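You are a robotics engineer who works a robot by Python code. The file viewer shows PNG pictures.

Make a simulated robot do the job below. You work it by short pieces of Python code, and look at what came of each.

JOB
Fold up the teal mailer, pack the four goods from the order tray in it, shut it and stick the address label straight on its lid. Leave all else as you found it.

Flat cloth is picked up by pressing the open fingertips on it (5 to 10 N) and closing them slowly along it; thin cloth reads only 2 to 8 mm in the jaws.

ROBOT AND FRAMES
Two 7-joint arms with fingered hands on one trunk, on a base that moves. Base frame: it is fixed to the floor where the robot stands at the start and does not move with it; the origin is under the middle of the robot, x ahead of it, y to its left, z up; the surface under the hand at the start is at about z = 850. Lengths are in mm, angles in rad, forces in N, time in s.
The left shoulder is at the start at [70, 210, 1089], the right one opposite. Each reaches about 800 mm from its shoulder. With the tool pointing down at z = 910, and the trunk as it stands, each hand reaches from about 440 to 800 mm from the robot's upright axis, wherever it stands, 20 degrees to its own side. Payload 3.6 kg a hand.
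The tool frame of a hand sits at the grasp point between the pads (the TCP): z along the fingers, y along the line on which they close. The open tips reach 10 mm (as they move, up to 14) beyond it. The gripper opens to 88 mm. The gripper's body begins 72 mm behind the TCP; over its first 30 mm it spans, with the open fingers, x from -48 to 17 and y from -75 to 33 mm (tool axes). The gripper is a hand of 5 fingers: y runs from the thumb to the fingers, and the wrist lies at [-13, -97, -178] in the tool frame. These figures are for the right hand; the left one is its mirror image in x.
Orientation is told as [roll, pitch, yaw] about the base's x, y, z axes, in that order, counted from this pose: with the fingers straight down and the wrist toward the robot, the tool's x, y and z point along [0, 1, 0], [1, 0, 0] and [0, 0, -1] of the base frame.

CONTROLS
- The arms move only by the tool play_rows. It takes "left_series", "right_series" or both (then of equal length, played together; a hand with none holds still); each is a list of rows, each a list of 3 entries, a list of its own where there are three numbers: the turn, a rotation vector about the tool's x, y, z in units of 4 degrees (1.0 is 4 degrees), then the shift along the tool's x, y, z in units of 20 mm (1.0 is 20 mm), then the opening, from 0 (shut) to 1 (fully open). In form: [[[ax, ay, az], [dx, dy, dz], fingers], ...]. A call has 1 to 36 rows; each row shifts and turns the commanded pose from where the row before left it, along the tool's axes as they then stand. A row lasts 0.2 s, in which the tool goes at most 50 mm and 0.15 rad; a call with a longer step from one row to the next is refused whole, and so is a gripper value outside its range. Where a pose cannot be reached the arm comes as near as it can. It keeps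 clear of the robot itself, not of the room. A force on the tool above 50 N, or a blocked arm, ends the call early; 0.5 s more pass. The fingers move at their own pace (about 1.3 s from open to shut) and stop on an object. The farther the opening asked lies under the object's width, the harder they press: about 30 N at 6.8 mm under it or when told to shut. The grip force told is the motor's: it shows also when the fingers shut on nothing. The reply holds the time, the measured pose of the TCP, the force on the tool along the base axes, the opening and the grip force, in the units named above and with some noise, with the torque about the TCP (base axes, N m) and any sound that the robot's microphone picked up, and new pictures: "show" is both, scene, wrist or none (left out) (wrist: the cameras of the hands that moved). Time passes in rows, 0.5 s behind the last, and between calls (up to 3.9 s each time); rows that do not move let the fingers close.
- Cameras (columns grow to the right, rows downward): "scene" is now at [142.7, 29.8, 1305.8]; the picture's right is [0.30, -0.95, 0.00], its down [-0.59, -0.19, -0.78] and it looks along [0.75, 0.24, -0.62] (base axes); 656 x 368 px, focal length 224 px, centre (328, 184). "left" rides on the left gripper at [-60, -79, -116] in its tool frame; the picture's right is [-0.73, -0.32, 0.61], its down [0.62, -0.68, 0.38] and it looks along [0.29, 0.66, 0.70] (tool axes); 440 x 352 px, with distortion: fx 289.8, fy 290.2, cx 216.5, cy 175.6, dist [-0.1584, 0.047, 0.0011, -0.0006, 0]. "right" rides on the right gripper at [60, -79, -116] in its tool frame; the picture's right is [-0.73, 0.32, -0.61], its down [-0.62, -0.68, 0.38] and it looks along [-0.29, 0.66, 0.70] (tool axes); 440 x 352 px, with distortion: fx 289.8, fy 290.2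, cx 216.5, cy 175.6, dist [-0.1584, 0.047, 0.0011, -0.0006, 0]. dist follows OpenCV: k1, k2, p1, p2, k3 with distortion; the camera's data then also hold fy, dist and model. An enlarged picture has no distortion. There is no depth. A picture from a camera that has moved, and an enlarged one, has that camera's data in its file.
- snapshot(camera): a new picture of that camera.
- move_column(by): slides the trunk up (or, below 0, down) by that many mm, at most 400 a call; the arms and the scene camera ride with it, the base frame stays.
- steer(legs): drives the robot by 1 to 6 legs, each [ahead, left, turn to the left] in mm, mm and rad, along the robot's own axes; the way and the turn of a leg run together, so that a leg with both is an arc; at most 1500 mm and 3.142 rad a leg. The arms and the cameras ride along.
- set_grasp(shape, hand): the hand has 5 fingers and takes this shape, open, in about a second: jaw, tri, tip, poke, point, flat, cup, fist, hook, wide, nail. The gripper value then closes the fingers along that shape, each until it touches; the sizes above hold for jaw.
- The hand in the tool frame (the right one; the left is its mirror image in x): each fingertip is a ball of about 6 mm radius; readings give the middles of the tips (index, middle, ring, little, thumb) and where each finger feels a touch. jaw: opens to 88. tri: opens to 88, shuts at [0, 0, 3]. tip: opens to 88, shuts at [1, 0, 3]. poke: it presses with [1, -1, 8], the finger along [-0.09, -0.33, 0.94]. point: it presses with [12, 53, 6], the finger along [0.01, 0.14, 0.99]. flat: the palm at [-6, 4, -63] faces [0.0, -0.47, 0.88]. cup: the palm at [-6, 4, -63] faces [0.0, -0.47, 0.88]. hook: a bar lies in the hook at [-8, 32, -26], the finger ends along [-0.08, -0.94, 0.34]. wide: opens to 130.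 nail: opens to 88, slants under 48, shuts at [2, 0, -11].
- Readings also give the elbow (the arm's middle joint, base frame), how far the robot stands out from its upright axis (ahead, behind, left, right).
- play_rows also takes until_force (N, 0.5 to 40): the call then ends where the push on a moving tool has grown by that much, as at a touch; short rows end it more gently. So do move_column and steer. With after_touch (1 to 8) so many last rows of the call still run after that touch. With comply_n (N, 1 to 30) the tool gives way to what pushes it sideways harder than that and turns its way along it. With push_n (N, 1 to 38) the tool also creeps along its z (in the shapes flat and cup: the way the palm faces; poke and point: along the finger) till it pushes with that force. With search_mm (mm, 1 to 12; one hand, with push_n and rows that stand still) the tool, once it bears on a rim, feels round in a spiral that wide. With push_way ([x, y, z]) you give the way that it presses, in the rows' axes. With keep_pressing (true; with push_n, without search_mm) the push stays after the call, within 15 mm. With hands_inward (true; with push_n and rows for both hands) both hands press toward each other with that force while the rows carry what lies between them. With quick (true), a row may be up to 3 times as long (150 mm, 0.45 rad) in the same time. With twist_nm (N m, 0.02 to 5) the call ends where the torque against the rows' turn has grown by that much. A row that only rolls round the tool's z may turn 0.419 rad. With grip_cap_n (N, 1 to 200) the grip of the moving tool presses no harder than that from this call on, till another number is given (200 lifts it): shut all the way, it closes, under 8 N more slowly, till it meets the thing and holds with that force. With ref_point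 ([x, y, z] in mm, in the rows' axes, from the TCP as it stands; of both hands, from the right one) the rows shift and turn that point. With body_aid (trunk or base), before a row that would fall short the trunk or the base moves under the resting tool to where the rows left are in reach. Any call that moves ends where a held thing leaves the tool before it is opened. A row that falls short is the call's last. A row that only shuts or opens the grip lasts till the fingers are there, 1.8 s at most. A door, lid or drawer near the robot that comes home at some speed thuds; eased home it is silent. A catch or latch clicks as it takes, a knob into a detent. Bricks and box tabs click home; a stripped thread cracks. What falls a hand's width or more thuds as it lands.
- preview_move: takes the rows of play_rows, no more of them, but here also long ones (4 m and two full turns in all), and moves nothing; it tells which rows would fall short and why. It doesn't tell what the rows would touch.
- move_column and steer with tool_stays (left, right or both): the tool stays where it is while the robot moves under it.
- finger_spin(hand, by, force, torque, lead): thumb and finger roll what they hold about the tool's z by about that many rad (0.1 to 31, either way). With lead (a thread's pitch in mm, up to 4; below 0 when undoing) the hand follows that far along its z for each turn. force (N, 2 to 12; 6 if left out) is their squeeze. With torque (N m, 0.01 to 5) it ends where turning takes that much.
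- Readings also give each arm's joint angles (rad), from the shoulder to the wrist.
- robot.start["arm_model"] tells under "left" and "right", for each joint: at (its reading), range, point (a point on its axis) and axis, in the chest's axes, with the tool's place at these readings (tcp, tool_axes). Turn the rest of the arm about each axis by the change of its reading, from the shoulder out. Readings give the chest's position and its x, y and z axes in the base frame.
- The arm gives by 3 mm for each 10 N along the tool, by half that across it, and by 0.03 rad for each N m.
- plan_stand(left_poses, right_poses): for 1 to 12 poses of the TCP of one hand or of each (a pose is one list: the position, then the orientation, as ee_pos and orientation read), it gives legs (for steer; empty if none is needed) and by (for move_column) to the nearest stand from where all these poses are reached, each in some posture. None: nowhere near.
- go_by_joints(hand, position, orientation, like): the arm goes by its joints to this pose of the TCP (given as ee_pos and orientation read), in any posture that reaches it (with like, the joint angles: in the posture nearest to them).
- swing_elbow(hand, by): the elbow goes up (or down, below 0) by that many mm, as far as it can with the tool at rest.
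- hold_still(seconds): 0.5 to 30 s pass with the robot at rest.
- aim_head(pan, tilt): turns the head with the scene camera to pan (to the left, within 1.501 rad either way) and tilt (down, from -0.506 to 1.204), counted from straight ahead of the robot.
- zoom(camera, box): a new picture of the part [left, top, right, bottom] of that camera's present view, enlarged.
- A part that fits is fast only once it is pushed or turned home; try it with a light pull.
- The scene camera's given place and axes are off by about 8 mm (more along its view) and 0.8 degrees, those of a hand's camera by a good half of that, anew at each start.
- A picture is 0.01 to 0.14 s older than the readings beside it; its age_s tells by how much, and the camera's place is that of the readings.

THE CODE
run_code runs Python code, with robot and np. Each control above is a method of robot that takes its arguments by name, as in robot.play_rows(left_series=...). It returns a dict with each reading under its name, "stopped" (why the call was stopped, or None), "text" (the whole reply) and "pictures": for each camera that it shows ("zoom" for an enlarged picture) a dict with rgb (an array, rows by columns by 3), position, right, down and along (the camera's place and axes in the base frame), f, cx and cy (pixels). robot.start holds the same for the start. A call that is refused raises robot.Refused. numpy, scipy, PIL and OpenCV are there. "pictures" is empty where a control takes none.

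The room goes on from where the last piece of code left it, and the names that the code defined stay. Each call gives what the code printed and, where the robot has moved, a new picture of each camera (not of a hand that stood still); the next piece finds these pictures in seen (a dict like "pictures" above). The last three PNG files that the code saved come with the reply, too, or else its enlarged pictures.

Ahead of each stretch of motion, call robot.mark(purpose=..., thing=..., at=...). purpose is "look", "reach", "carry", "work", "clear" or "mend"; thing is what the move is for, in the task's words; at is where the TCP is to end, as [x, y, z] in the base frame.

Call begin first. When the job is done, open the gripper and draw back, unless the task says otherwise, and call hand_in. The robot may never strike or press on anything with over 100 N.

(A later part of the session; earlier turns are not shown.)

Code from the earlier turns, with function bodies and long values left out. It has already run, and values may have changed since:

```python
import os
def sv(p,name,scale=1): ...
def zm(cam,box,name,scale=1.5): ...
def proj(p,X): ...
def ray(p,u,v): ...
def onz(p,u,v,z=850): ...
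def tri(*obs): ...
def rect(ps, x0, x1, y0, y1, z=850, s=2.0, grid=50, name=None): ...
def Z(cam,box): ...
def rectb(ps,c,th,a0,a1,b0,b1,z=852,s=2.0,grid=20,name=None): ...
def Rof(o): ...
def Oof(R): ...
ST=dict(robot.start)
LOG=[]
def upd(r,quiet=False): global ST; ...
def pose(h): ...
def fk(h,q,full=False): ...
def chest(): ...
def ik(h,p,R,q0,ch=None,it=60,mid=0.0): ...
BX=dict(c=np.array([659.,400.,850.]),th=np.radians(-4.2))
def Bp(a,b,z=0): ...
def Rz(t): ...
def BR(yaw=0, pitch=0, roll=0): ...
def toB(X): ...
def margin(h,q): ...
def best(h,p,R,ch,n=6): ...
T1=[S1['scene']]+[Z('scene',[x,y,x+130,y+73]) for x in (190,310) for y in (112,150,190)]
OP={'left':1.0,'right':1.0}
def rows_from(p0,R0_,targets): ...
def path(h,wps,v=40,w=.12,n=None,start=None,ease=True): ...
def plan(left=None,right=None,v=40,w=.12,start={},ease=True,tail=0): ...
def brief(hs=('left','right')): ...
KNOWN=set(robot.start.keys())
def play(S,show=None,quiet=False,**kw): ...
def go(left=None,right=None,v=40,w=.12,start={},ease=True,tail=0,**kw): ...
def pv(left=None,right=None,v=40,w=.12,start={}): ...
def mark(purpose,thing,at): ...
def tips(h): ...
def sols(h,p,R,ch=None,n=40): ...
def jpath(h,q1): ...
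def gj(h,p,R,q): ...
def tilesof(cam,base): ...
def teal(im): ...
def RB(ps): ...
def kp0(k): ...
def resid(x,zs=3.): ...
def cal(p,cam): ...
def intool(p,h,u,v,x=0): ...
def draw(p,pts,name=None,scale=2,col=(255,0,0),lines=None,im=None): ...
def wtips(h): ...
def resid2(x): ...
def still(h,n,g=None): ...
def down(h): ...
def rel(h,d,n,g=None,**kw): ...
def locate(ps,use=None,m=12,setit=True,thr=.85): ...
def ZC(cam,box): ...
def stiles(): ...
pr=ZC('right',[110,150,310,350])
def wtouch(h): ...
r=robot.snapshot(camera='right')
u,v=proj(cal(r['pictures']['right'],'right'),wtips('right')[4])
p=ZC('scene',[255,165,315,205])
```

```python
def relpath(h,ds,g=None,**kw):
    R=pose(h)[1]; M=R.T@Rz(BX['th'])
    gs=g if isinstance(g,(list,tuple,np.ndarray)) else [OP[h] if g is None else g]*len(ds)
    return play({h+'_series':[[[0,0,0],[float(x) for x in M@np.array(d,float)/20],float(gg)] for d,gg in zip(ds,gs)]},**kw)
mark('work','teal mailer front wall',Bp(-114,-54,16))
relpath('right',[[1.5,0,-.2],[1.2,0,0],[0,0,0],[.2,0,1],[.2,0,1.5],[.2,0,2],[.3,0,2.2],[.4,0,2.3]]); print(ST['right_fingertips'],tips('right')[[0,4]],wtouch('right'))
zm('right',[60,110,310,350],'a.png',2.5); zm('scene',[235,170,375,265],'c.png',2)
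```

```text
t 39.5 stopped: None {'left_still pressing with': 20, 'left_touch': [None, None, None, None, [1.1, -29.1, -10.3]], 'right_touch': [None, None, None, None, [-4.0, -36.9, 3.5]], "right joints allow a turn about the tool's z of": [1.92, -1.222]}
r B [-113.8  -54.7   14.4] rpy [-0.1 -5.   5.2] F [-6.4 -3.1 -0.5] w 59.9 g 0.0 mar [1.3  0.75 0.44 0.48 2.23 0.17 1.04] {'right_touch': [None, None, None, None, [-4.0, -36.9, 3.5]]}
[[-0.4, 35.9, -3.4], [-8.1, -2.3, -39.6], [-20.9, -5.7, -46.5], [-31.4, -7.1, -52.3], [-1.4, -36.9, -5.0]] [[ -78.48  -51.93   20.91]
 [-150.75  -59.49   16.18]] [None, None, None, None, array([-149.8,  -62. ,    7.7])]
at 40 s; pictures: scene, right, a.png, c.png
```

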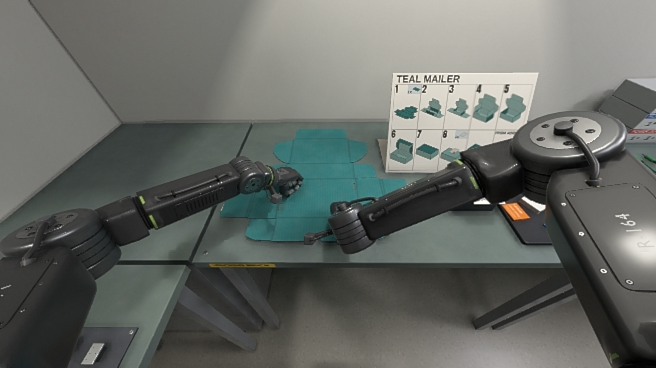

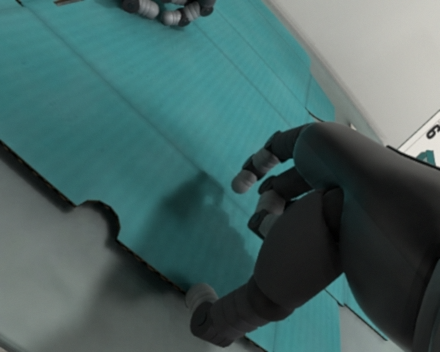

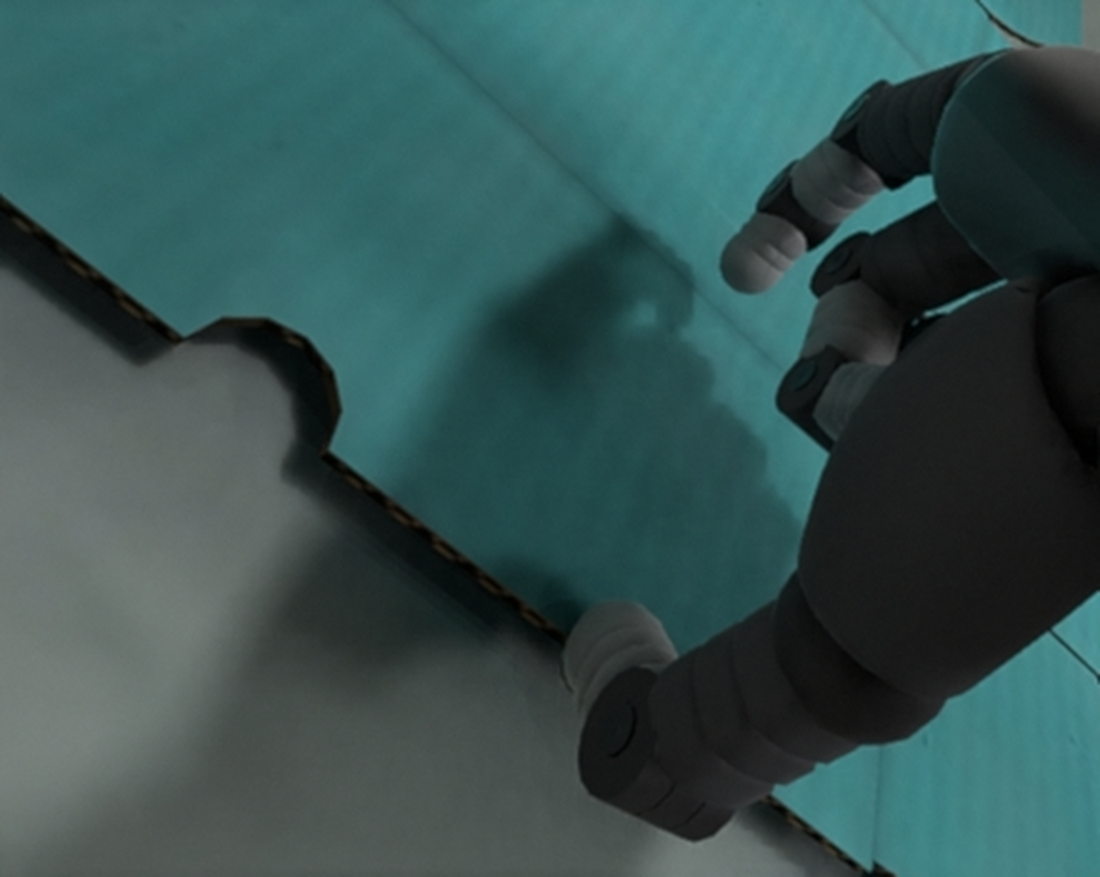

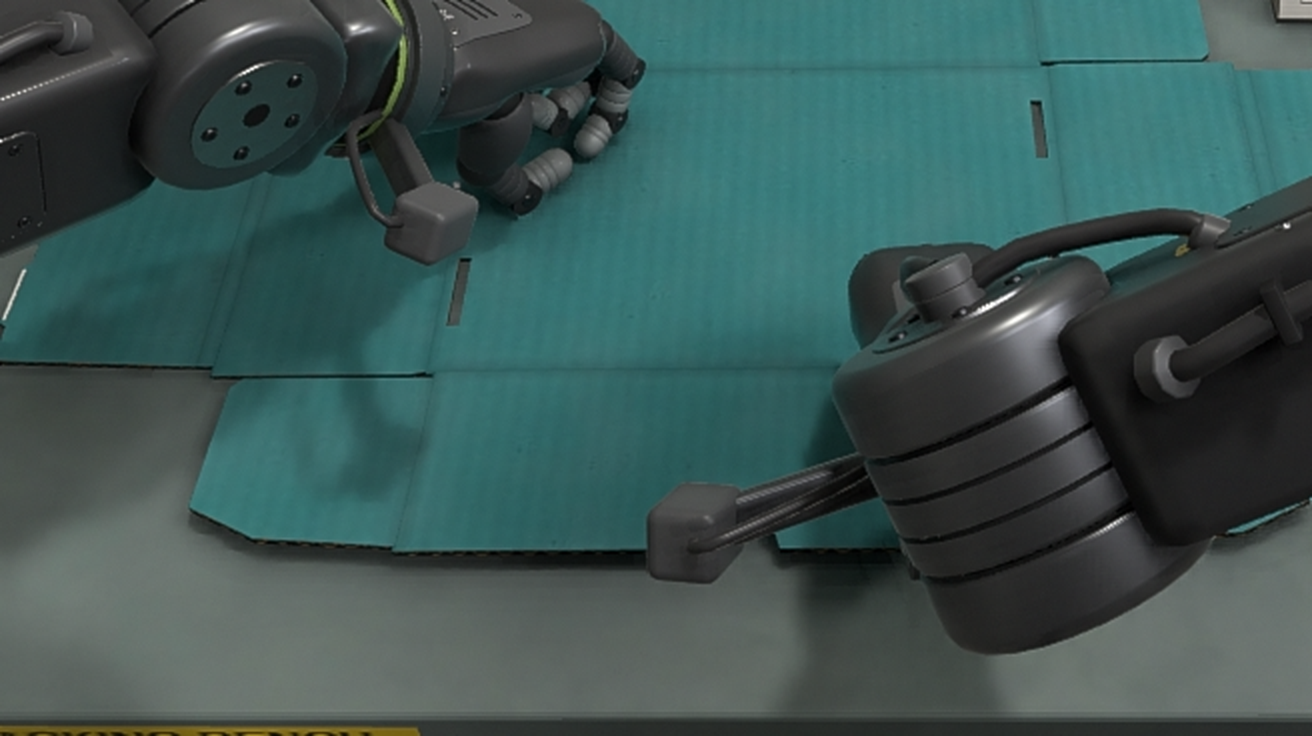

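```python
locate(stiles(),use=[0,1,2,3,4,5,6,7,13,14,15,16,17,18,19,20,21,22,25,26]); brief(); print(wtouch('right'),tips('right')[4])
p,R=pose('right'); nail_t=np.array([-2,-35.5,3.0]); N0=toB(p+R@nail_t); print(N0)
h0=np.array([-76.3,1.0]); d0=np.array([N0[0],N0[2]])-h0; r0=np.linalg.norm(d0); a0=np.degrees(np.arctan2(d0[1],-d0[0])); print(r0,a0)
angs=np.linspace(a0,50,11)[1:]; prev=N0.copy(); ds=[]
for i,a in enumerate(angs):
    rr=r0+min(1,(i+1)/3)*.7
    q=np.array([h0[0]-rr*np.cos(np.radians(a)),N0[1]-min(1,(i+1)/3)*1.0,h0[1]+rr*np.sin(np.radians(a))]); ds.append(q-prev); prev=q
mark('work','teal mailer front wall',p+Rz(BX['th'])@np.sum(ds,0))
relpath('right',ds+[[0,0,0]]*2); print(ST['right_fingertips'],tips('right')[[0,4]],wtouch('right'))
zm('right',[30,60,330,350],'a.png',2.5); zm('scene',[235,170,375,265],'c.png',2)
```

```text
n 12 shift [ 1.91 -0.04] turn deg 0.99 res 9.0 0.15
l B [26.3 75.6 -2.3] rpy [  0.3  -9.6 -38. ] F [ 3.8 -0.4 20.6] w 13.1 g 0.0 mar [1.79 1.08 1.08 1.04 1.76 0.83 2.76] {'left_touch': [None, None, None, None, [1.1, -29.1, -10.3]]}
r B [-116.7  -52.7   14.4] rpy [-0.1 -5.   4.2] F [-6.5 -2.9 -0.5] w 59.9 g 0.0 mar [1.3  0.75 0.44 0.48 2.23 0.17 1.04] {'right_touch': [None, None, None, None, [-4.0, -36.9, 3.5]]}
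[None, None, None, None, array([-152.7,  -59.4,    7.7])] [-153.67  -56.81   16.18]
[-151.54  -57.26    8.33]
75.59253935275945 5.5635938800912355
t 43.5 stopped: None {'left_mean force': [1.13, 1.16, 21.1], 'left_still pressing with': 20, 'left_touch': [None, None, None, None, [-2.9, -11.4, -6.1]], 'right_mean force': [0.13, 0.0, -0.02], "right joints allow a turn about the tool's z of": [1.745, -1.047]}
r B [-88.1 -54.1  65. ] rpy [-0.1 -5.1  4.1] F [-0.7 -0.9 -0.5] w 59.9 g 0.1 mar [1.2  0.78 0.51 0.51 2.09 0.21 1.16] {}
[[-0.4, 35.9, -3.4], [-8.1, -2.3, -39.6], [-20.9, -5.7, -46.5], [-31.4, -7.1, -52.3], [1.2, -36.2, -4.3]] [[ -52.7   -51.98   71.58]
 [-124.53  -55.49   66.06]] []
at 44 s; pictures: scene, right, left, a.png, c.png
```

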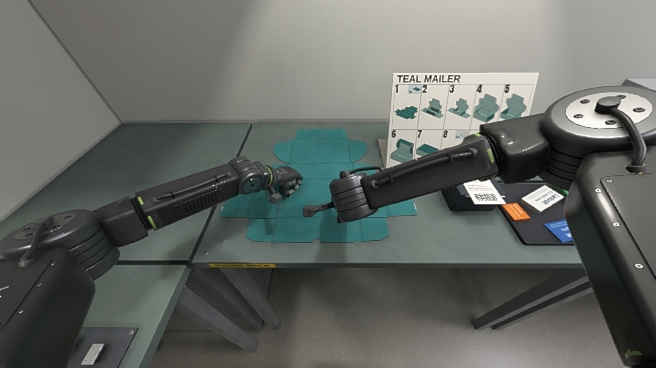

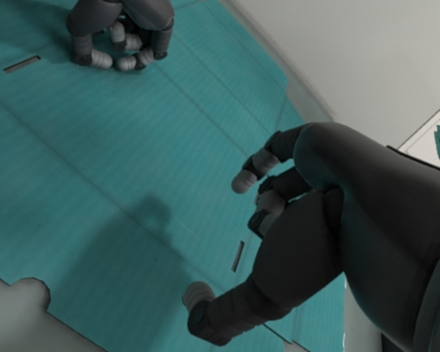

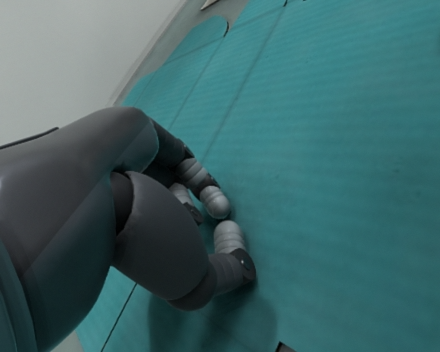

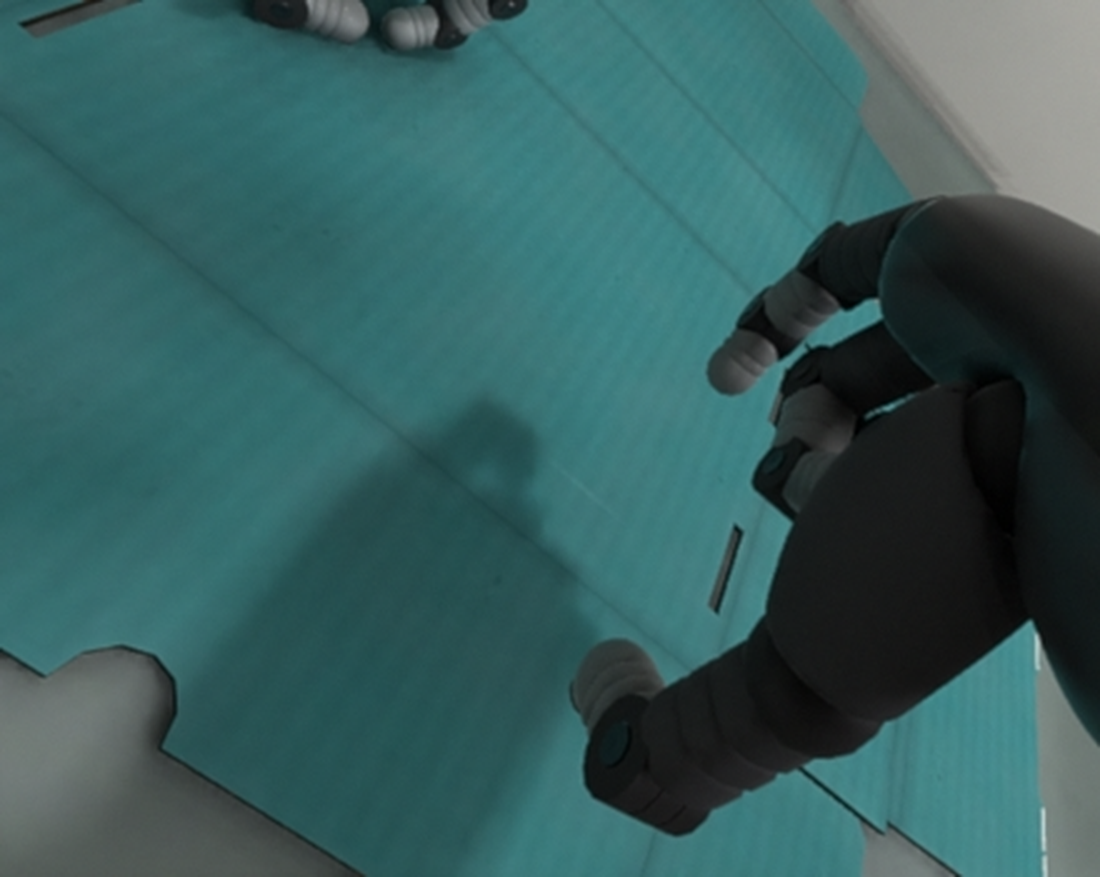

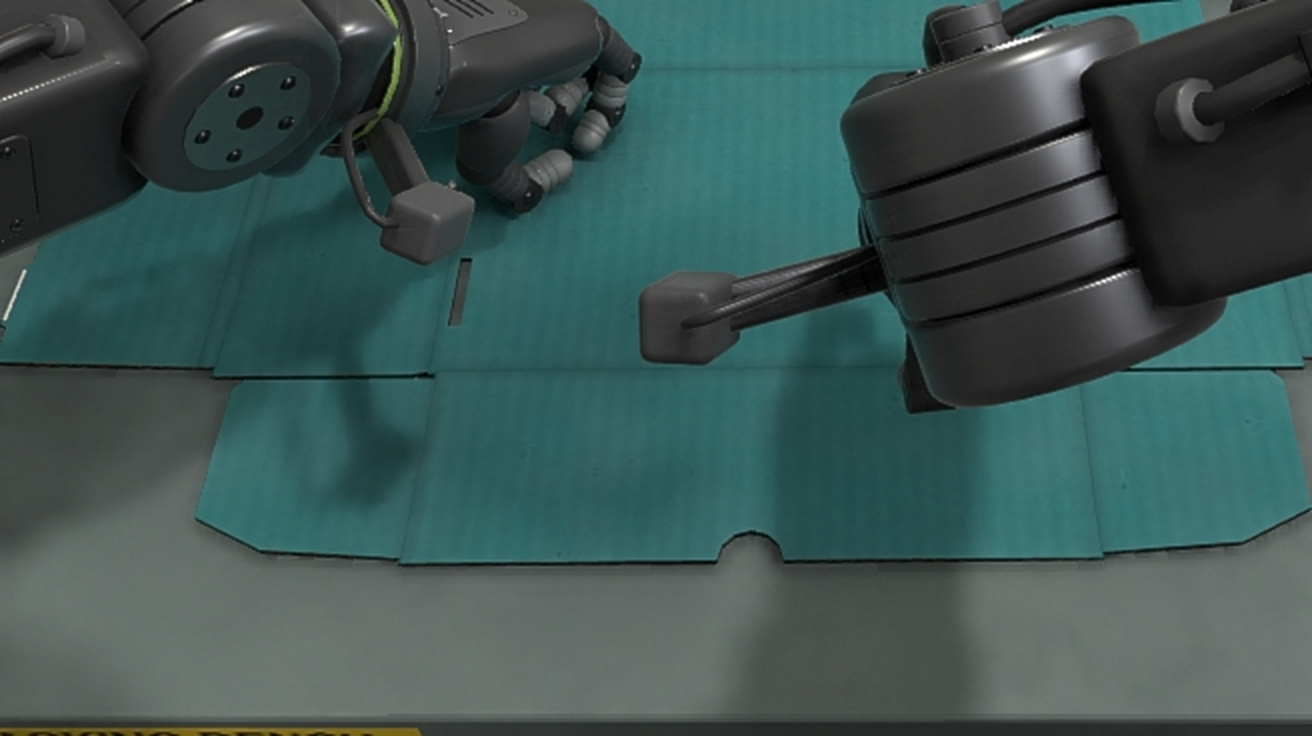

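```python
locate(stiles())
def way(h,d): return [float(x) for x in pose(h)[1].T@Rz(BX['th'])@np.array(d,float)]
mark('mend','teal mailer front wall',Bp(-126,-28,6.5))
go(right=[(Bp(-120,-35,40),BR(1,-5)),(Bp(-127,-28,14),BR(0,-5))],v=25)
go(right=[(Bp(-126,-28,3),)],v=3,ease=False,until_force=1.5); print(tips('right')[[0,4]],wtouch('right'))
mark('work','teal mailer front wall',Bp(-117,-28,6.5))
rel('right',[13,0,0],7,until_force=4); print(tips('right')[[0,4]],wtouch('right'))
```

```text
n 15 shift [ 0.46 -0.26] turn deg 0.17 res 10.0 0.2
t 44.9 stopped: None {'left_still pressing with': 20, 'left_touch': [None, None, None, None, [1.1, -28.7, -8.8]], "right joints allow a turn about the tool's z of": [1.745, -1.396]}
r B [-128.6  -27.5   15.1] rpy [ 0.  -5.2 -0.2] F [ 0.1 -0.6 -0.2] w 59.9 g 0.1 mar [1.25 0.61 0.4  0.5  2.15 0.12 0.89] {}
t 46.8 stopped: stopped in row 5 (right hand): the force on the tool changed by as much as was asked; the commanded pose now lies on the row's line, as far along as the tool got {'left_still pressing with': 20, 'left_touch': [None, None, None, None, [1.2, -29.6, -10.3]], 'right_touch': [None, None, None, None, [-2.8, -36.6, 2.6]], "right joints allow a turn about the tool's z of": [1.745, -3.491], 'stopped in row 5 (right hand)': "the force on the tool changed by as much as was asked; the commanded pose now lies on the row's line, as far along as the tool got"}
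r B [-126.9  -26.7    7.5] rpy [ 0.2 -5.  -0.1] F [-0.9 -0.   2.6] w 60.0 g 0.1 mar [1.27 0.61 0.39 0.53 2.17 0.13 0.88] {'right_touch': [None, None, None, None, [-2.8, -36.6, 2.6]]}
[[ -91.42  -27.15   14.  ]
 [-163.81  -26.99    8.49]] [None, None, None, None, array([-163.1,  -29.5,    1.7])]
t 48.7 stopped: stopped in row 7 (right hand): the force on the tool changed by as much as was asked; the commanded pose now lies on the row's line, as far along as the tool got {'left_still pressing with': 20, 'left_touch': [[-6.1, 4.4, -4.6], None, None, None, [1.1, -30.5, -10.4]], 'right_touch': [None, None, None, None, [-2.1, -36.7, 1.7]], "right joints allow a turn about the tool's z of": [1.745, -1.396], 'stopped in row 7 (right hand)': "the force on the tool changed by as much as was asked; the commanded pose now lies on the row's line, as far along as the tool got"}
r B [-118.1  -26.6    6.5] rpy [ 0.1 -4.9 -0.2] F [-1.6  0.2  0.9] w 59.6 g 0.1 mar [1.28 0.61 0.4  0.56 2.17 0.15 0.91] {'right_touch': [None, None, None, None, [-2.1, -36.7, 1.7]]}
[[ -82.61  -27.13   12.97]
 [-155.54  -26.65    8.99]] [None, None, None, None, array([-154.5,  -28.5,    1.7])]
at 49 s; pictures: scene, right, left, 131_zoom.png, 132_zoom.png, 133_zoom.png
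```

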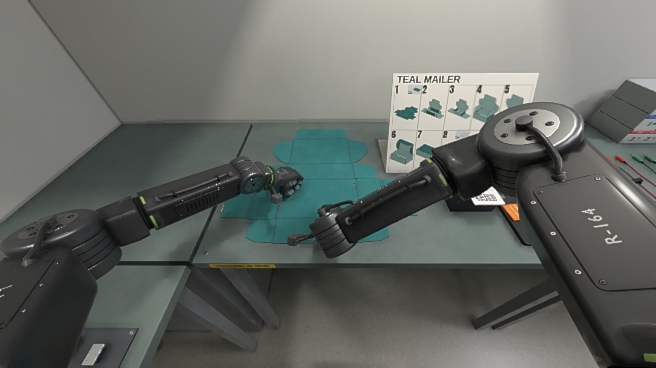

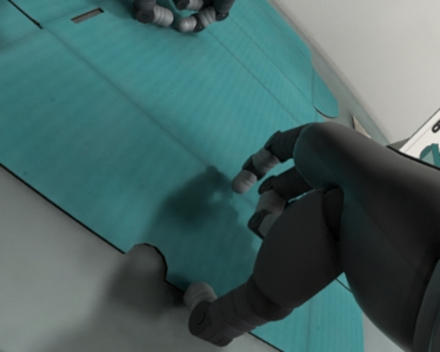

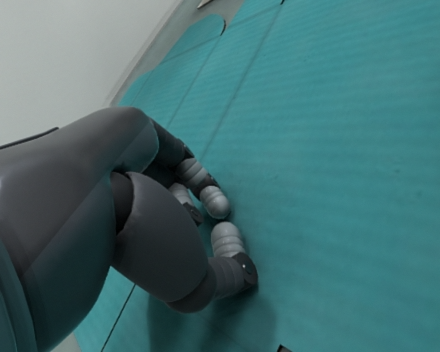

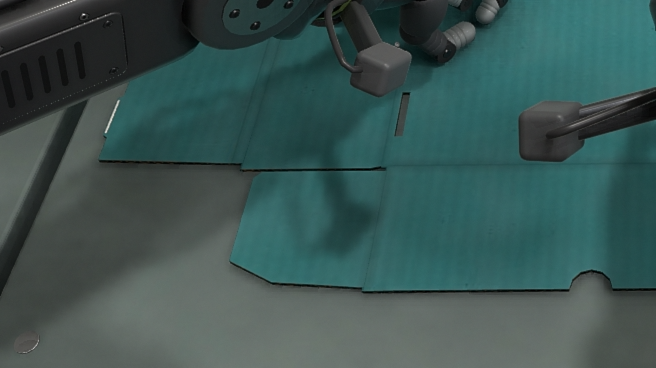

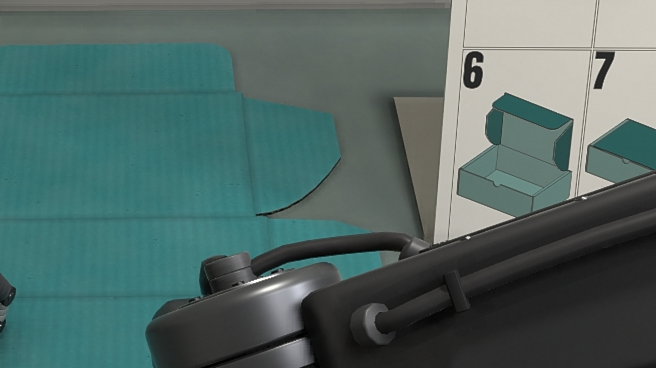

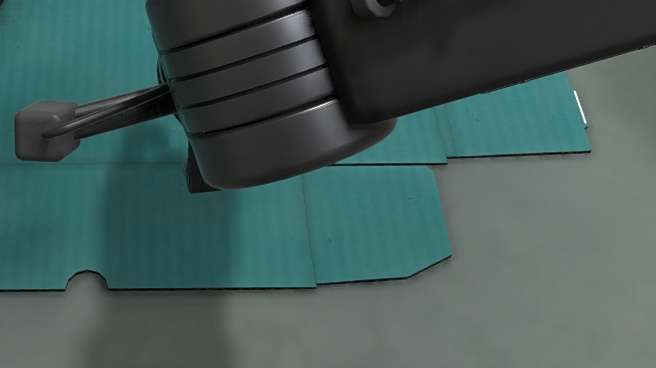

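```python
def arcds(r,zs,dirv):
    dirv=np.array(dirv,float); out=[]; z=0
    for dz in zs:
        out.append(dirv*(np.sqrt(r*r-z*z)-np.sqrt(r*r-(z+dz)**2))+[0,0,dz]); z+=dz
    return out
ds=arcds(76.5,[0,0,0,.7,1.2,1.8,2.3,3]+[3.5]*4+[3.3]*9,[1,0,0])
mark('work','teal mailer front wall',pose('right')[0]+Rz(BX['th'])@np.sum(ds,0))
relpath('right',ds,push_n=4.5,push_way=way('right',[1,0,0])); print(ST['right_fingertips'],tips('right')[[0,4]],wtouch('right'))
zm('right',[30,60,330,350],'a.png',2.5); zm('scene',[235,170,375,265],'c.png',2)
```

```text
t 53.5 stopped: None {'left_still pressing with': 20, 'left_touch': [[-5.4, 6.1, -3.3], None, None, None, [-0.5, -29.7, -9.6]], "right joints allow a turn about the tool's z of": [1.571, -1.047]}
r B [-86.8 -26.9  60.3] rpy [ 0.1 -5.  -0.2] F [-0.1 -0.  -0.4] w 59.6 g 0.1 mar [1.18 0.66 0.48 0.59 2.04 0.18 1.06] {}
[[-0.4, 35.9, -3.4], [-8.1, -2.3, -39.6], [-20.9, -5.7, -46.5], [-31.4, -7.1, -52.3], [0.2, -36.4, -3.8]] [[ -51.3   -27.43   66.84]
 [-123.35  -26.55   60.89]] []
at 54 s; pictures: scene, right, a.png, c.png
```

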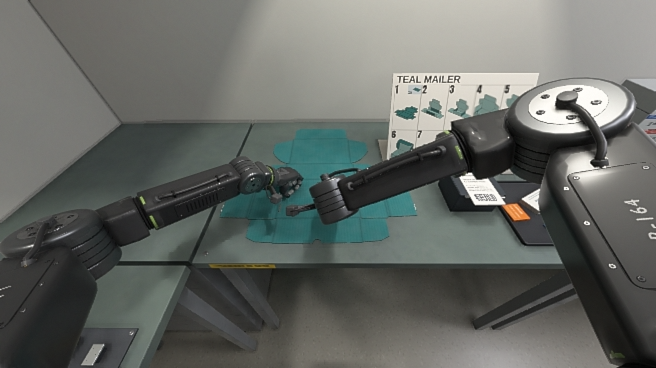

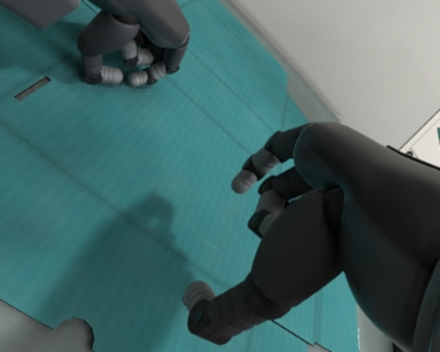

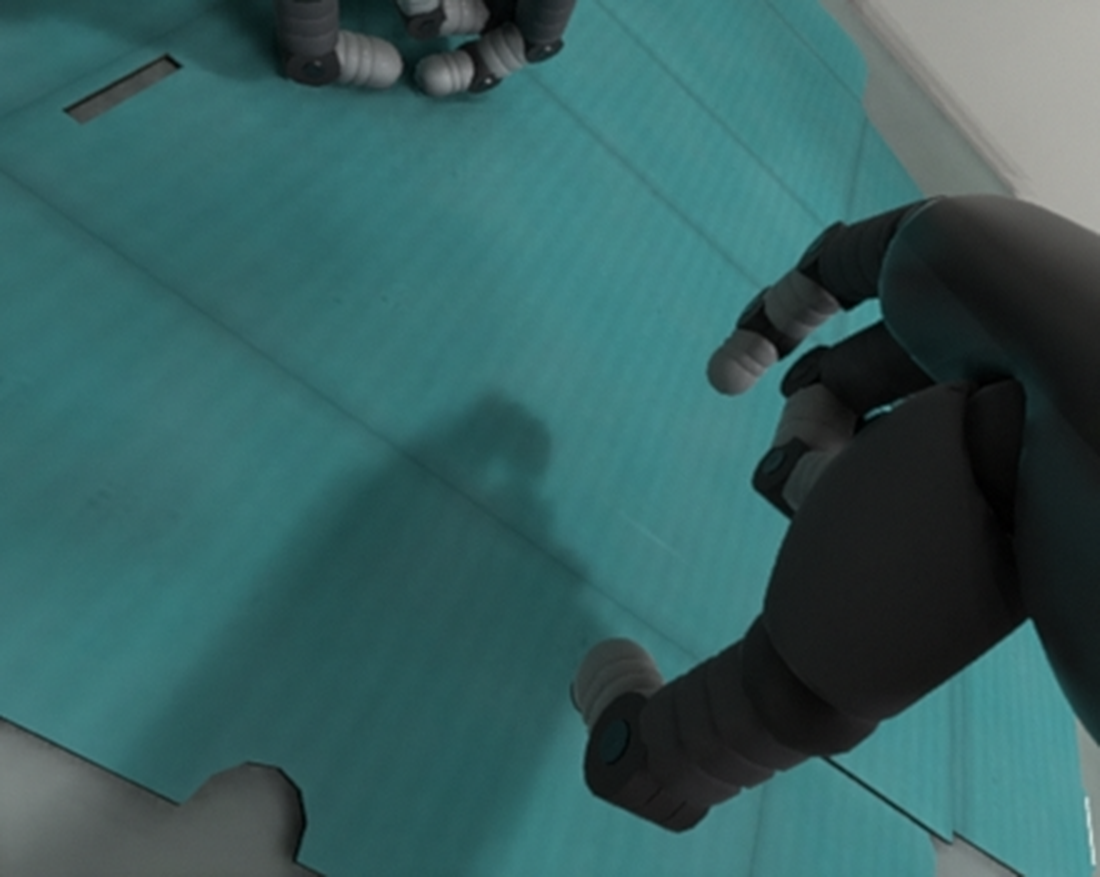

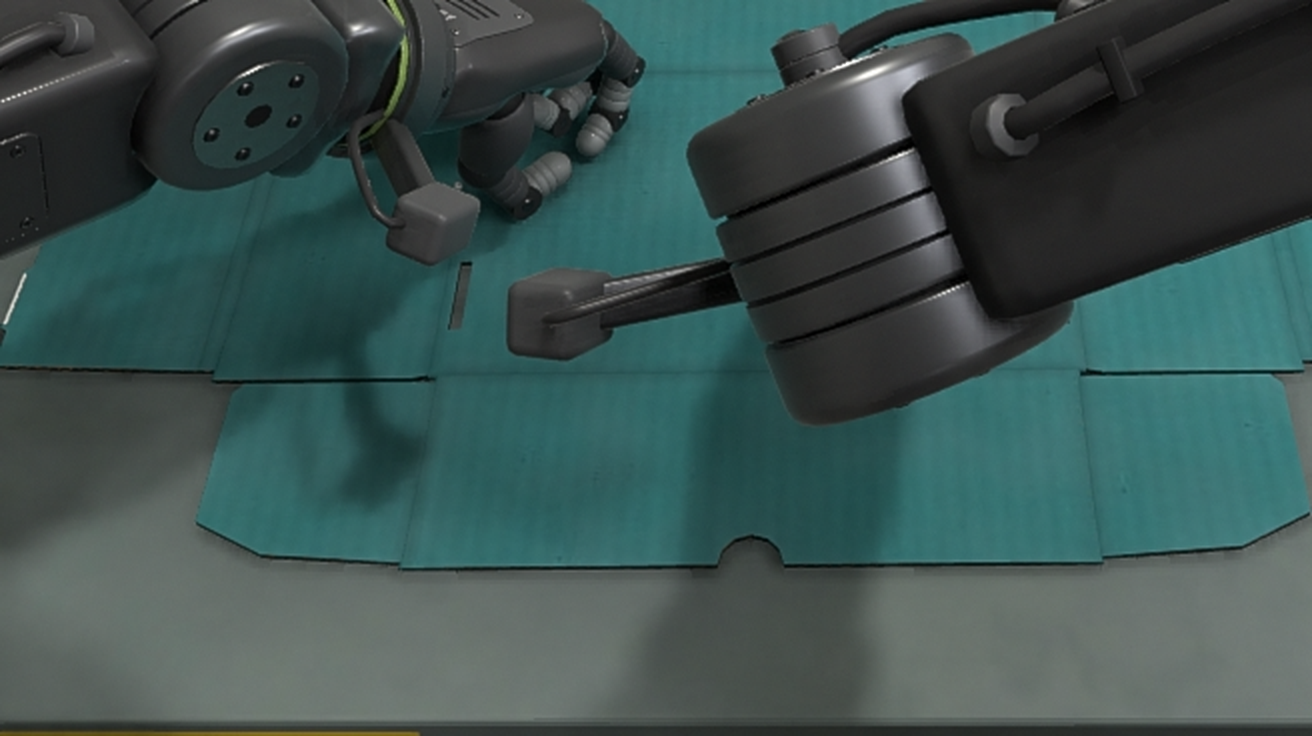

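```python
locate(stiles()); print(BX['c'],np.degrees(BX['th']))
ts=[cal(p,'scene') for p in T1]+[ZC('scene',[x,225,x+130,298]) for x in (180,280,380)]
rectb([cal(seen['scene'],'scene')]+ts[-3:],BX['c'],BX['th'],-260,-120,-420,380,z=850,s=1.5,grid=20,name='a.png')
for x in (-90,-40,20,80):
  for zc in (1160,):
    ch=(np.array([x,392,zc]),Rz(-.037)); D=np.array([-165,5,0])
    P=[('right','front',Bp(-115,-50,0)+D,BR(10,-20)),('right','up',Bp(-40,-50,70)+D,BR(10,-20)),('left','hold',Bp(20,60,0)+D,BR(-45,-10)),('right','tip',Bp(-60,-40,0)+D,BR(50,-10)),('right','holdb',Bp(-20,-30,0)+D,BR(50,-30)),('left','tuck',Bp(320,70,15)+D,BR(-50,-25)),('left','dust',Bp(185,120,15)+D,BR(-60,-25)),('right','sidefront',Bp(-45,-180,0)+D,BR(20,-20)),('left','sidefront',Bp(-45,180,0)+D,BR(-20,-20))]
    print(x,zc,[(h[0]+n,round(float(max([m for m,q,e in sols(h,p,R,ch,12) if q[5]<0 and q[2]<0]+[-1])),2)) for h,n,p,R in P])
```

```text
n 14 shift [-0.18  0.08] turn deg 0.04 res 0.5 0.06
[674.87 404.22 850.  ] -1.9692117861206302
-90 1160 [('rfront', 0.27), ('rup', 0.28), ('lhold', 0.77), ('rtip', 0.49), ('rholdb', 0.87), ('ltuck', -1.0), ('ldust', -1.0), ('rsidefront', 0.58), ('lsidefront', 0.62)]
-40 1160 [('rfront', 0.23), ('rup', 0.1), ('lhold', 0.85), ('rtip', 0.61), ('rholdb', 0.7), ('ltuck', -1.0), ('ldust', -1.0), ('rsidefront', 0.41), ('lsidefront', 0.43)]
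20 1160 [('rfront', 0.16), ('rup', 0.07), ('lhold', 0.6), ('rtip', 0.39), ('rholdb', 0.51), ('ltuck', -1.0), ('ldust', 0.53), ('rsidefront', 0.21), ('lsidefront', 0.24)]
80 1160 [('rfront', 0.05), ('rup', 0.04), ('lhold', 0.37), ('rtip', 0.2), ('rholdb', 0.32), ('ltuck', -1.0), ('ldust', 0.69), ('rsidefront', 0.04), ('lsidefront', 0.07)]
at 54 s; pictures: a.png
```

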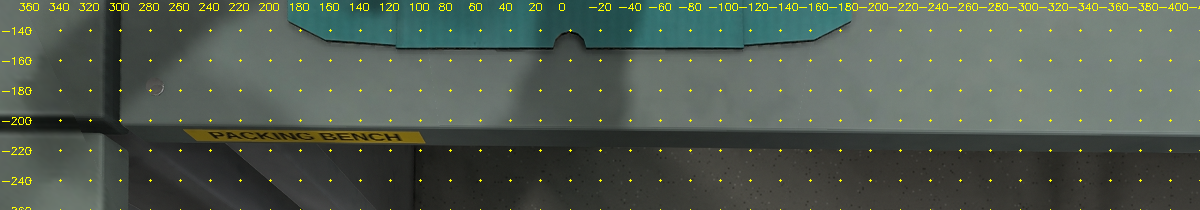

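```python
EDGE=(Bp(-204,0),BX['th']-0.0105)
mark('work','teal mailer (slide it to the edge)',pose('left')[0]+[-70,2,0])
r=play(still('left',3),push_n=10,push_way=down('left'),keep_pressing=True)
r=upd(robot.steer(legs=[[-70,0,0]])); print(r['stopped'],ST['robot x, y, heading'],{k:v for k,v in r.items() if k not in KNOWN}); brief()
BX['c']=BX['c']+np.array(ST['left_ee_pos'])*[1,1,0]-np.array(LOG[-2]['left_ee_pos'])*[1,1,0]
locate(stiles()); print(BX['c'],np.degrees(BX['th']),toB(EDGE[0]))
```

```text
t 54.4 stopped: None {'left_mean force': [6.17, -1.63, 15.47], 'left_still pressing with': 10, 'left_touch': [None, None, None, None, [-1.5, -30.7, -10.3]], 'right_mean force': [0.11, -0.17, 0.16], "left joints allow a turn about the tool's z of": [0.0, -2.443]}
l B [26.1 76.7 -0.7] rpy [  0.3  -9.5 -38.1] F [ 5.  -1.6 10.9] w 12.8 g 0.1 mar [1.79 1.09 1.09 1.03 1.77 0.83 2.75] {'left_touch': [None, None, None, None, [-1.5, -30.7, -10.3]]}
None [12.4, 394.5, -0.035] {'left_touch': [[-6.1, 5.9, -4.1], None, None, None, [1.5, -12.5, -8.6]]}
l B [-45.2  77.8  -1.9] rpy [  0.1  -9.9 -37.9] F [-4.2  0.6  9.4] w 9.2 g 0.0 mar [1.8  1.09 1.09 1.03 1.79 0.83 2.74] {'left_touch': [[-6.1, 5.9, -4.1], None, None, None, [1.5, -12.5, -8.6]]}
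r B [-156.3  -25.8   59.6] rpy [-0.1 -5.  -0.3] F [-0.6 -0.  -0.2] w 59.6 g 0.1 mar [1.19 0.66 0.48 0.59 2.04 0.18 1.06] {}
n 3 shift [0.51 6.31] turn deg -2.56 res 11.1 0.81
[604.39 414.01 850.  ] -4.524703567365551 [-132.77  -13.29    0.  ]
at 57 s; pictures: scene, right, left, 152_zoom.png, 153_zoom.png, 154_zoom.png
```

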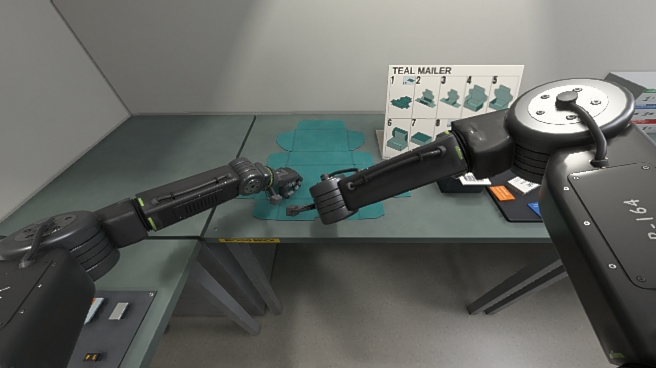

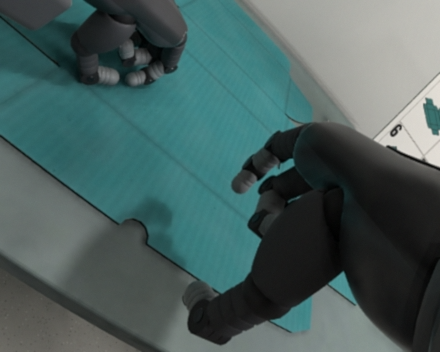

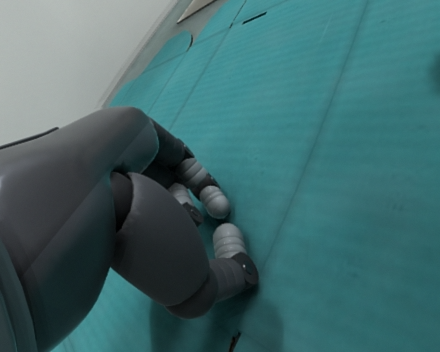

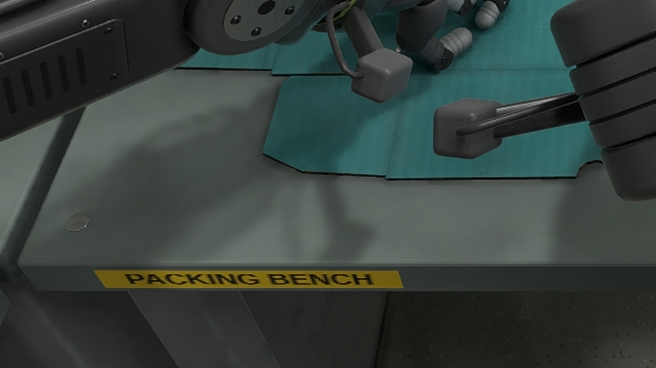

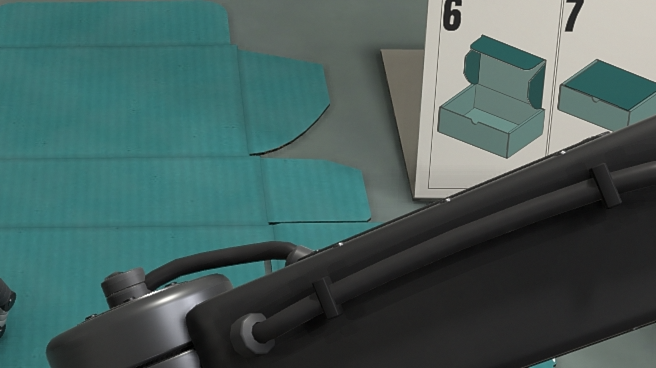

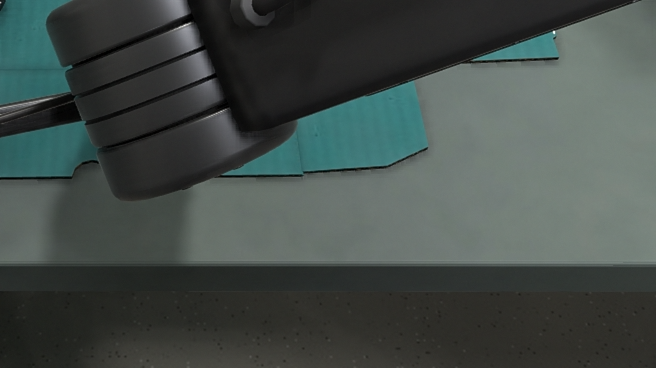

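```python
BX['c']=np.array([674.87,404.22,850.]); BX['th']=np.radians(-1.97)
def stiles(box=None):
    p=cal(robot.snapshot(camera='scene')['pictures']['scene'],'scene')
    uv=proj(p,np.array([Bp(a,b) for a in(-160,310) for b in(-285,285)]))
    u0,v0=np.maximum(uv.min(0),0); u1,v1=np.minimum(uv.max(0),[656,368]); w=(u1-u0)/2+8; h=max(w*368/656,(v1-v0)/2+8); w=h*656/368
    return [p]+[ZC('scene',[x,y,x+w,y+h]) for x in (u0,u1-w) for y in (v0,v1-h)]
locate(stiles())
mark('mend','teal mailer (slide it to the edge)',Bp(15,40,30))
Lw=[(Bp(-35,72,25),BR(-38,-14)),(Bp(15,40,38),BR(-40,-30))]
Rw=[(Bp(-240,-55,45),BR(12,-14),.6),(Bp(-272,-60,3),BR(15,-20),.5)]
r=pv(Lw,Rw)
```

```text
n 13 shift [ 0.01 -0.1 ] turn deg 0.0 res 6.8 0.09
5 rows: right hand would fall short: row 5 (row 5: joint 3, 6 at its end (1 is at the shoulder); short by 17.0 mm and 0.035 rad; another posture of the arm reaches the last pose; with body_aid the robot looks for a place from which the rows are in reach)
left fingertips at the last pose, as now bent (base frame): [[692.0, 439.0, 900.0], [680.0, 463.0, 919.0], [685.0, 478.0, 924.0], [688.0, 488.0, 929.0], [678.0, 453.0, 894.0]]
right fingertips at the last pose, as now bent (base frame): [[432.0, 360.0, 869.0], [387.0, 341.0, 888.0], [384.0, 327.0, 894.0], [384.0, 316.0, 899.0], [366.0, 344.0, 844.0]]
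at 57 s; pictures: scene, 158_zoom.png, 159_zoom.png, 160_zoom.png
```

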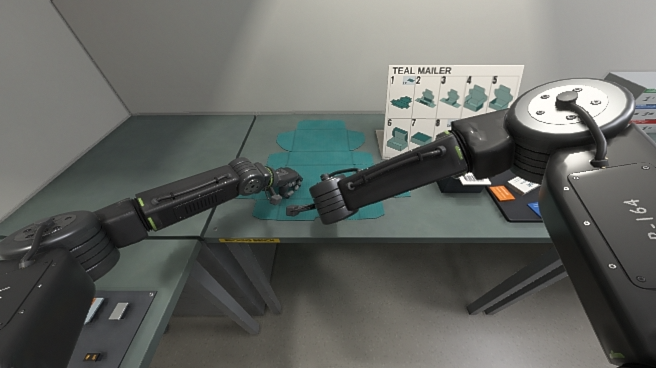

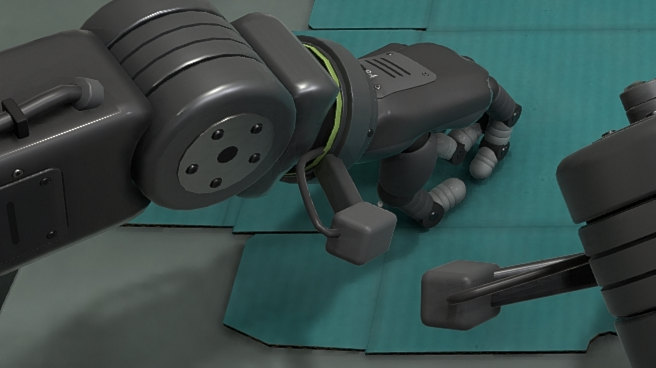

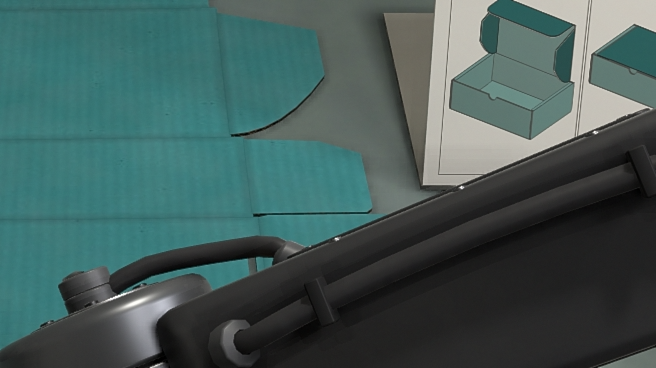

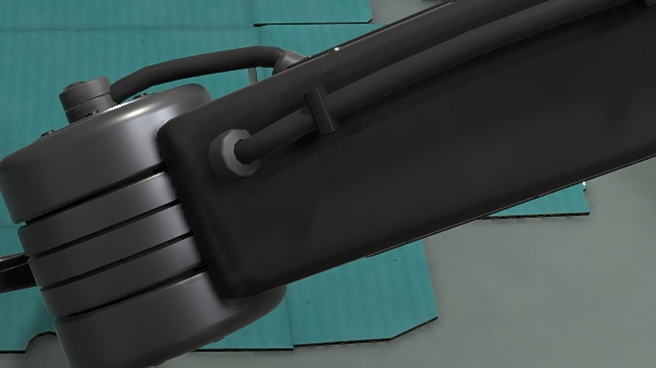

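```python
def at(pt,R,off): return np.array(pt)-R@np.array(off,float)
TH55=np.array([0.6,-30.0,-11.0])
Rr=BR(40,-15); D=Bp(-165,0)-Bp(0,0)
def arcF(th,r=62,off=9,b=-80):
    t=np.radians(th); return Bp(-76.3-r*np.cos(t)-off*np.sin(t),b,1+r*np.sin(t)-off*np.cos(t))
wait=at(Bp(-140,-80,-14)+D,Rr,TH55)
Rw=[(Bp(-235,-60,50),BR(25,-10),.6),(wait,Rr,.55)]
r=pv(Lw,Rw+[(at(arcF(t)+D,Rr,TH55),Rr) for t in (20,45,70,95,120,135)])
r=pv(Lw,Rw)
if 'short' not in r['text']:
    go(Lw,Rw,v=30); print(ST['right_fingertips'],tips('right')[[0,4]])
    r=upd(robot.set_grasp(shape='poke',hand='left')); OP['left']=1.0; print(ST['left_fingertips'],ST['left_grip_width']); print(tips('left'))
```

```text
11 rows: every row is in reach
left fingertips at the last pose, as now bent (base frame): [[691.0, 439.0, 900.0], [680.0, 463.0, 919.0], [684.0, 478.0, 924.0], [688.0, 488.0, 929.0], [678.0, 453.0, 894.0]]
right fingertips at the last pose, as now bent (base frame): [[520.0, 370.0, 911.0], [488.0, 334.0, 935.0], [492.0, 321.0, 941.0], [497.0, 312.0, 947.0], [465.0, 327.0, 893.0]]
8 rows: every row is in reach
left fingertips at the last pose, as now bent (base frame): [[692.0, 439.0, 900.0], [680.0, 463.0, 920.0], [685.0, 478.0, 924.0], [688.0, 488.0, 929.0], [678.0, 453.0, 894.0]]
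right fingertips at the last pose, as now bent (base frame): [[419.0, 373.0, 846.0], [387.0, 338.0, 870.0], [391.0, 325.0, 876.0], [396.0, 315.0, 881.0], [364.0, 330.0, 827.0]]
t 59.2 stopped: None {"left joints allow a turn about the tool's z of": [0.0, 0.0], "right joints allow a turn about the tool's z of": [0.349, -4.014]}
l B [15.4 38.5 37.8] rpy [  0.1 -30.  -40. ] F [ 0.  -0.6  0.6] w 4.9 g 0.0 mar [1.83 1.   1.15 1.19 1.73 1.19 2.88] {}
r B [-280.1  -58.2  -18. ] rpy [  0.3 -15.   39.8] F [-0.2 -1.7 -0.6] w 48.7 g 0.0 mar [1.51 1.07 0.35 0.19 2.79 0.44 1.32] {}
[[-0.4, 30.3, -9.8], [-8.0, -2.3, -40.7], [-20.2, -5.5, -47.4], [-31.4, -7.1, -52.3], [-0.3, -30.9, -11.1]] [[-259.33  -41.4    -0.69]
 [-305.04  -79.41  -15.28]]
[[-0.3, 5.4, 3.5], [7.3, -3.1, -37.0], [21.0, -5.9, -42.7], [32.0, -6.6, -46.3], [-10.4, 2.2, -31.2]] 0.1
[[20.06 34.3  37.27]
 [ 3.59 57.72 68.1 ]
 [ 8.27 71.62 71.67]
 [13.43 81.62 74.47]
 [-1.93 39.31 65.69]]
at 61 s; pictures: scene, right, left
```

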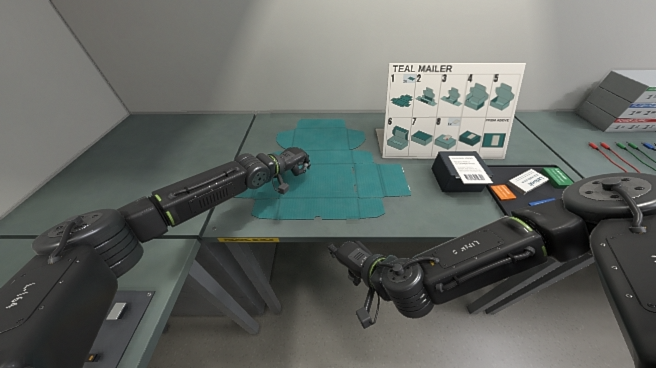

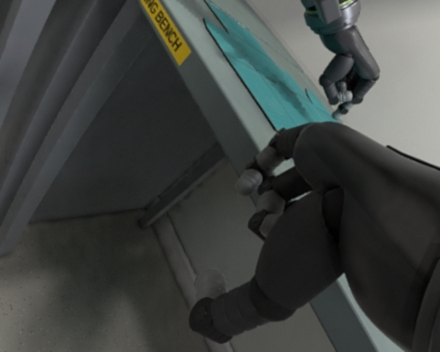

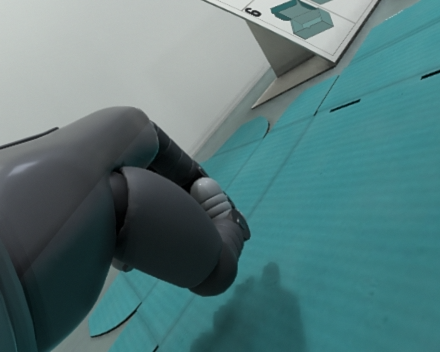

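```python
Rr=BR(42,-33); wait=at(Bp(-140,-80,-12)+D,Rr,TH55)
r=pv(None,[(wait,Rr,.55)]+[(at(arcF(t)+D,BR(42,pt),TH55),BR(42,pt)) for t,pt in ((20,-30),(45,-25),(70,-18),(95,-15),(120,-15),(135,-15))])
if 'short' not in r['text']:
    mark('reach','teal mailer',Bp(15,39,14))
    go([(Bp(15,39,14),)],[(wait,Rr,.55)],v=12); print(tips('right')[[0,1,4]])
    go([(Bp(15,39,2),)],v=3,ease=False,until_force=3); print(wtouch('left'),tips('left')[0],ST['left_fingertips'][0])
    mark('work','teal mailer (slide it to the edge)',pose('left')[0]+D*40/165)
    relpath('left',[[0,0,0]]*3+[[-3,0,0],[-7,0,0],[-10,0,0],[-10,0,0],[-10,0,0]],push_n=7,push_way=down('left'),keep_pressing=True); print(wtouch('left'),tips('left')[0])
    BX['c']=Bp(-38,0); locate(stiles())
```

```text
8 rows: every row is in reach
right fingertips at the last pose, as now bent (base frame): [[512.0, 365.0, 917.0], [487.0, 334.0, 938.0], [492.0, 321.0, 944.0], [496.0, 312.0, 948.0], [467.0, 327.0, 902.0]]
t 62.7 stopped: None {"left joints allow a turn about the tool's z of": [0.0, 0.0], "right joints allow a turn about the tool's z of": [1.571, -4.712]}
l B [16.7 40.7 15. ] rpy [  0.2 -29.9 -40. ] F [-0.1  0.5  0. ] w 0.1 g 0.0 mar [1.83 0.98 1.09 1.23 1.65 1.26 2.95] {}
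r B [-281.6  -62.8   -4.5] rpy [ -0.4 -33.1  42.2] F [0.5 0.  0.3] w 48.7 g 0.0 mar [1.73 1.22 0.39 0.19 2.21 0.47 1.2 ] {}
[[-266.53  -49.62   20.26]
 [-294.33  -84.79   28.38]
 [-305.11  -84.44  -12.08]]
t 64.1 stopped: stopped in row 4 (left hand): the force on the tool changed by as much as was asked; the commanded pose now lies on the row's line, as far along as the tool got {'left_touch': [[-2.2, -1.0, 7.1], None, None, None, None], "left joints allow a turn about the tool's z of": [0.0, 0.0], 'stopped in row 4 (left hand)': "the force on the tool changed by as much as was asked; the commanded pose now lies on the row's line, as far along as the tool got"}
l B [16.2 40.   9.3] rpy [  0.1 -29.9 -40. ] F [ 0.7 -0.1  0.8] w 0.1 g 0.1 mar [1.84 0.98 1.09 1.22 1.65 1.27 2.96] {'left_touch': [[-2.2, -1.0, 7.1], None, None, None, None]}
[array([16.8, 36.6,  2.6]), None, None, None, None] [16.2  36.27  7.33] [-2.8, 1.1, 2.9]
t 66.2 stopped: None {'left_still pressing with': 7, 'left_touch': [[-3.0, 2.6, 7.3], None, None, None, None], "left joints allow a turn about the tool's z of": [0.0, -1.571]}
l B [-22.5  40.4   8.1] rpy [  0.3 -30.3 -39.9] F [ 4.2 -0.8  7.4] w 0.1 g 0.0 mar [2.05 1.04 1.36 1.05 2.01 1.12 2.78] {'left_touch': [[-3.0, 2.6, 7.3], None, None, None, None]}
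[array([-19.8,  34.4,   3.1]), None, None, None, None] [-22.2   37.35   6.13]
Traceback (most recent call last):
  File "code38", line 10, in <module>
    BX['c']=Bp(-38,0); locate(stiles())
                       ~~~~~~^^^^^^^^^^
  File "code25", line 14, in locate
    s=least_squares(f,[0,0,0],loss='cauchy',f_scale=.7); x=s.x
  File "code25", line 13, in <lambda>
    f=lambda x:((A@Rz(x[2]/100)[:2,:2].T+x[:2])-B).ravel()
                 ~^~~~~~~~~~~~~~~~~~~~~~
ValueError: matmul: Input operand 1 has a mismatch in its core dimension 0, with gufunc signature (n?,k),(k,m?)->(n?,m?) (size 2 is different from 0)
at 66 s; pictures: scene, right, left, 174_zoom.png, 175_zoom.png, 176_zoom.png
```

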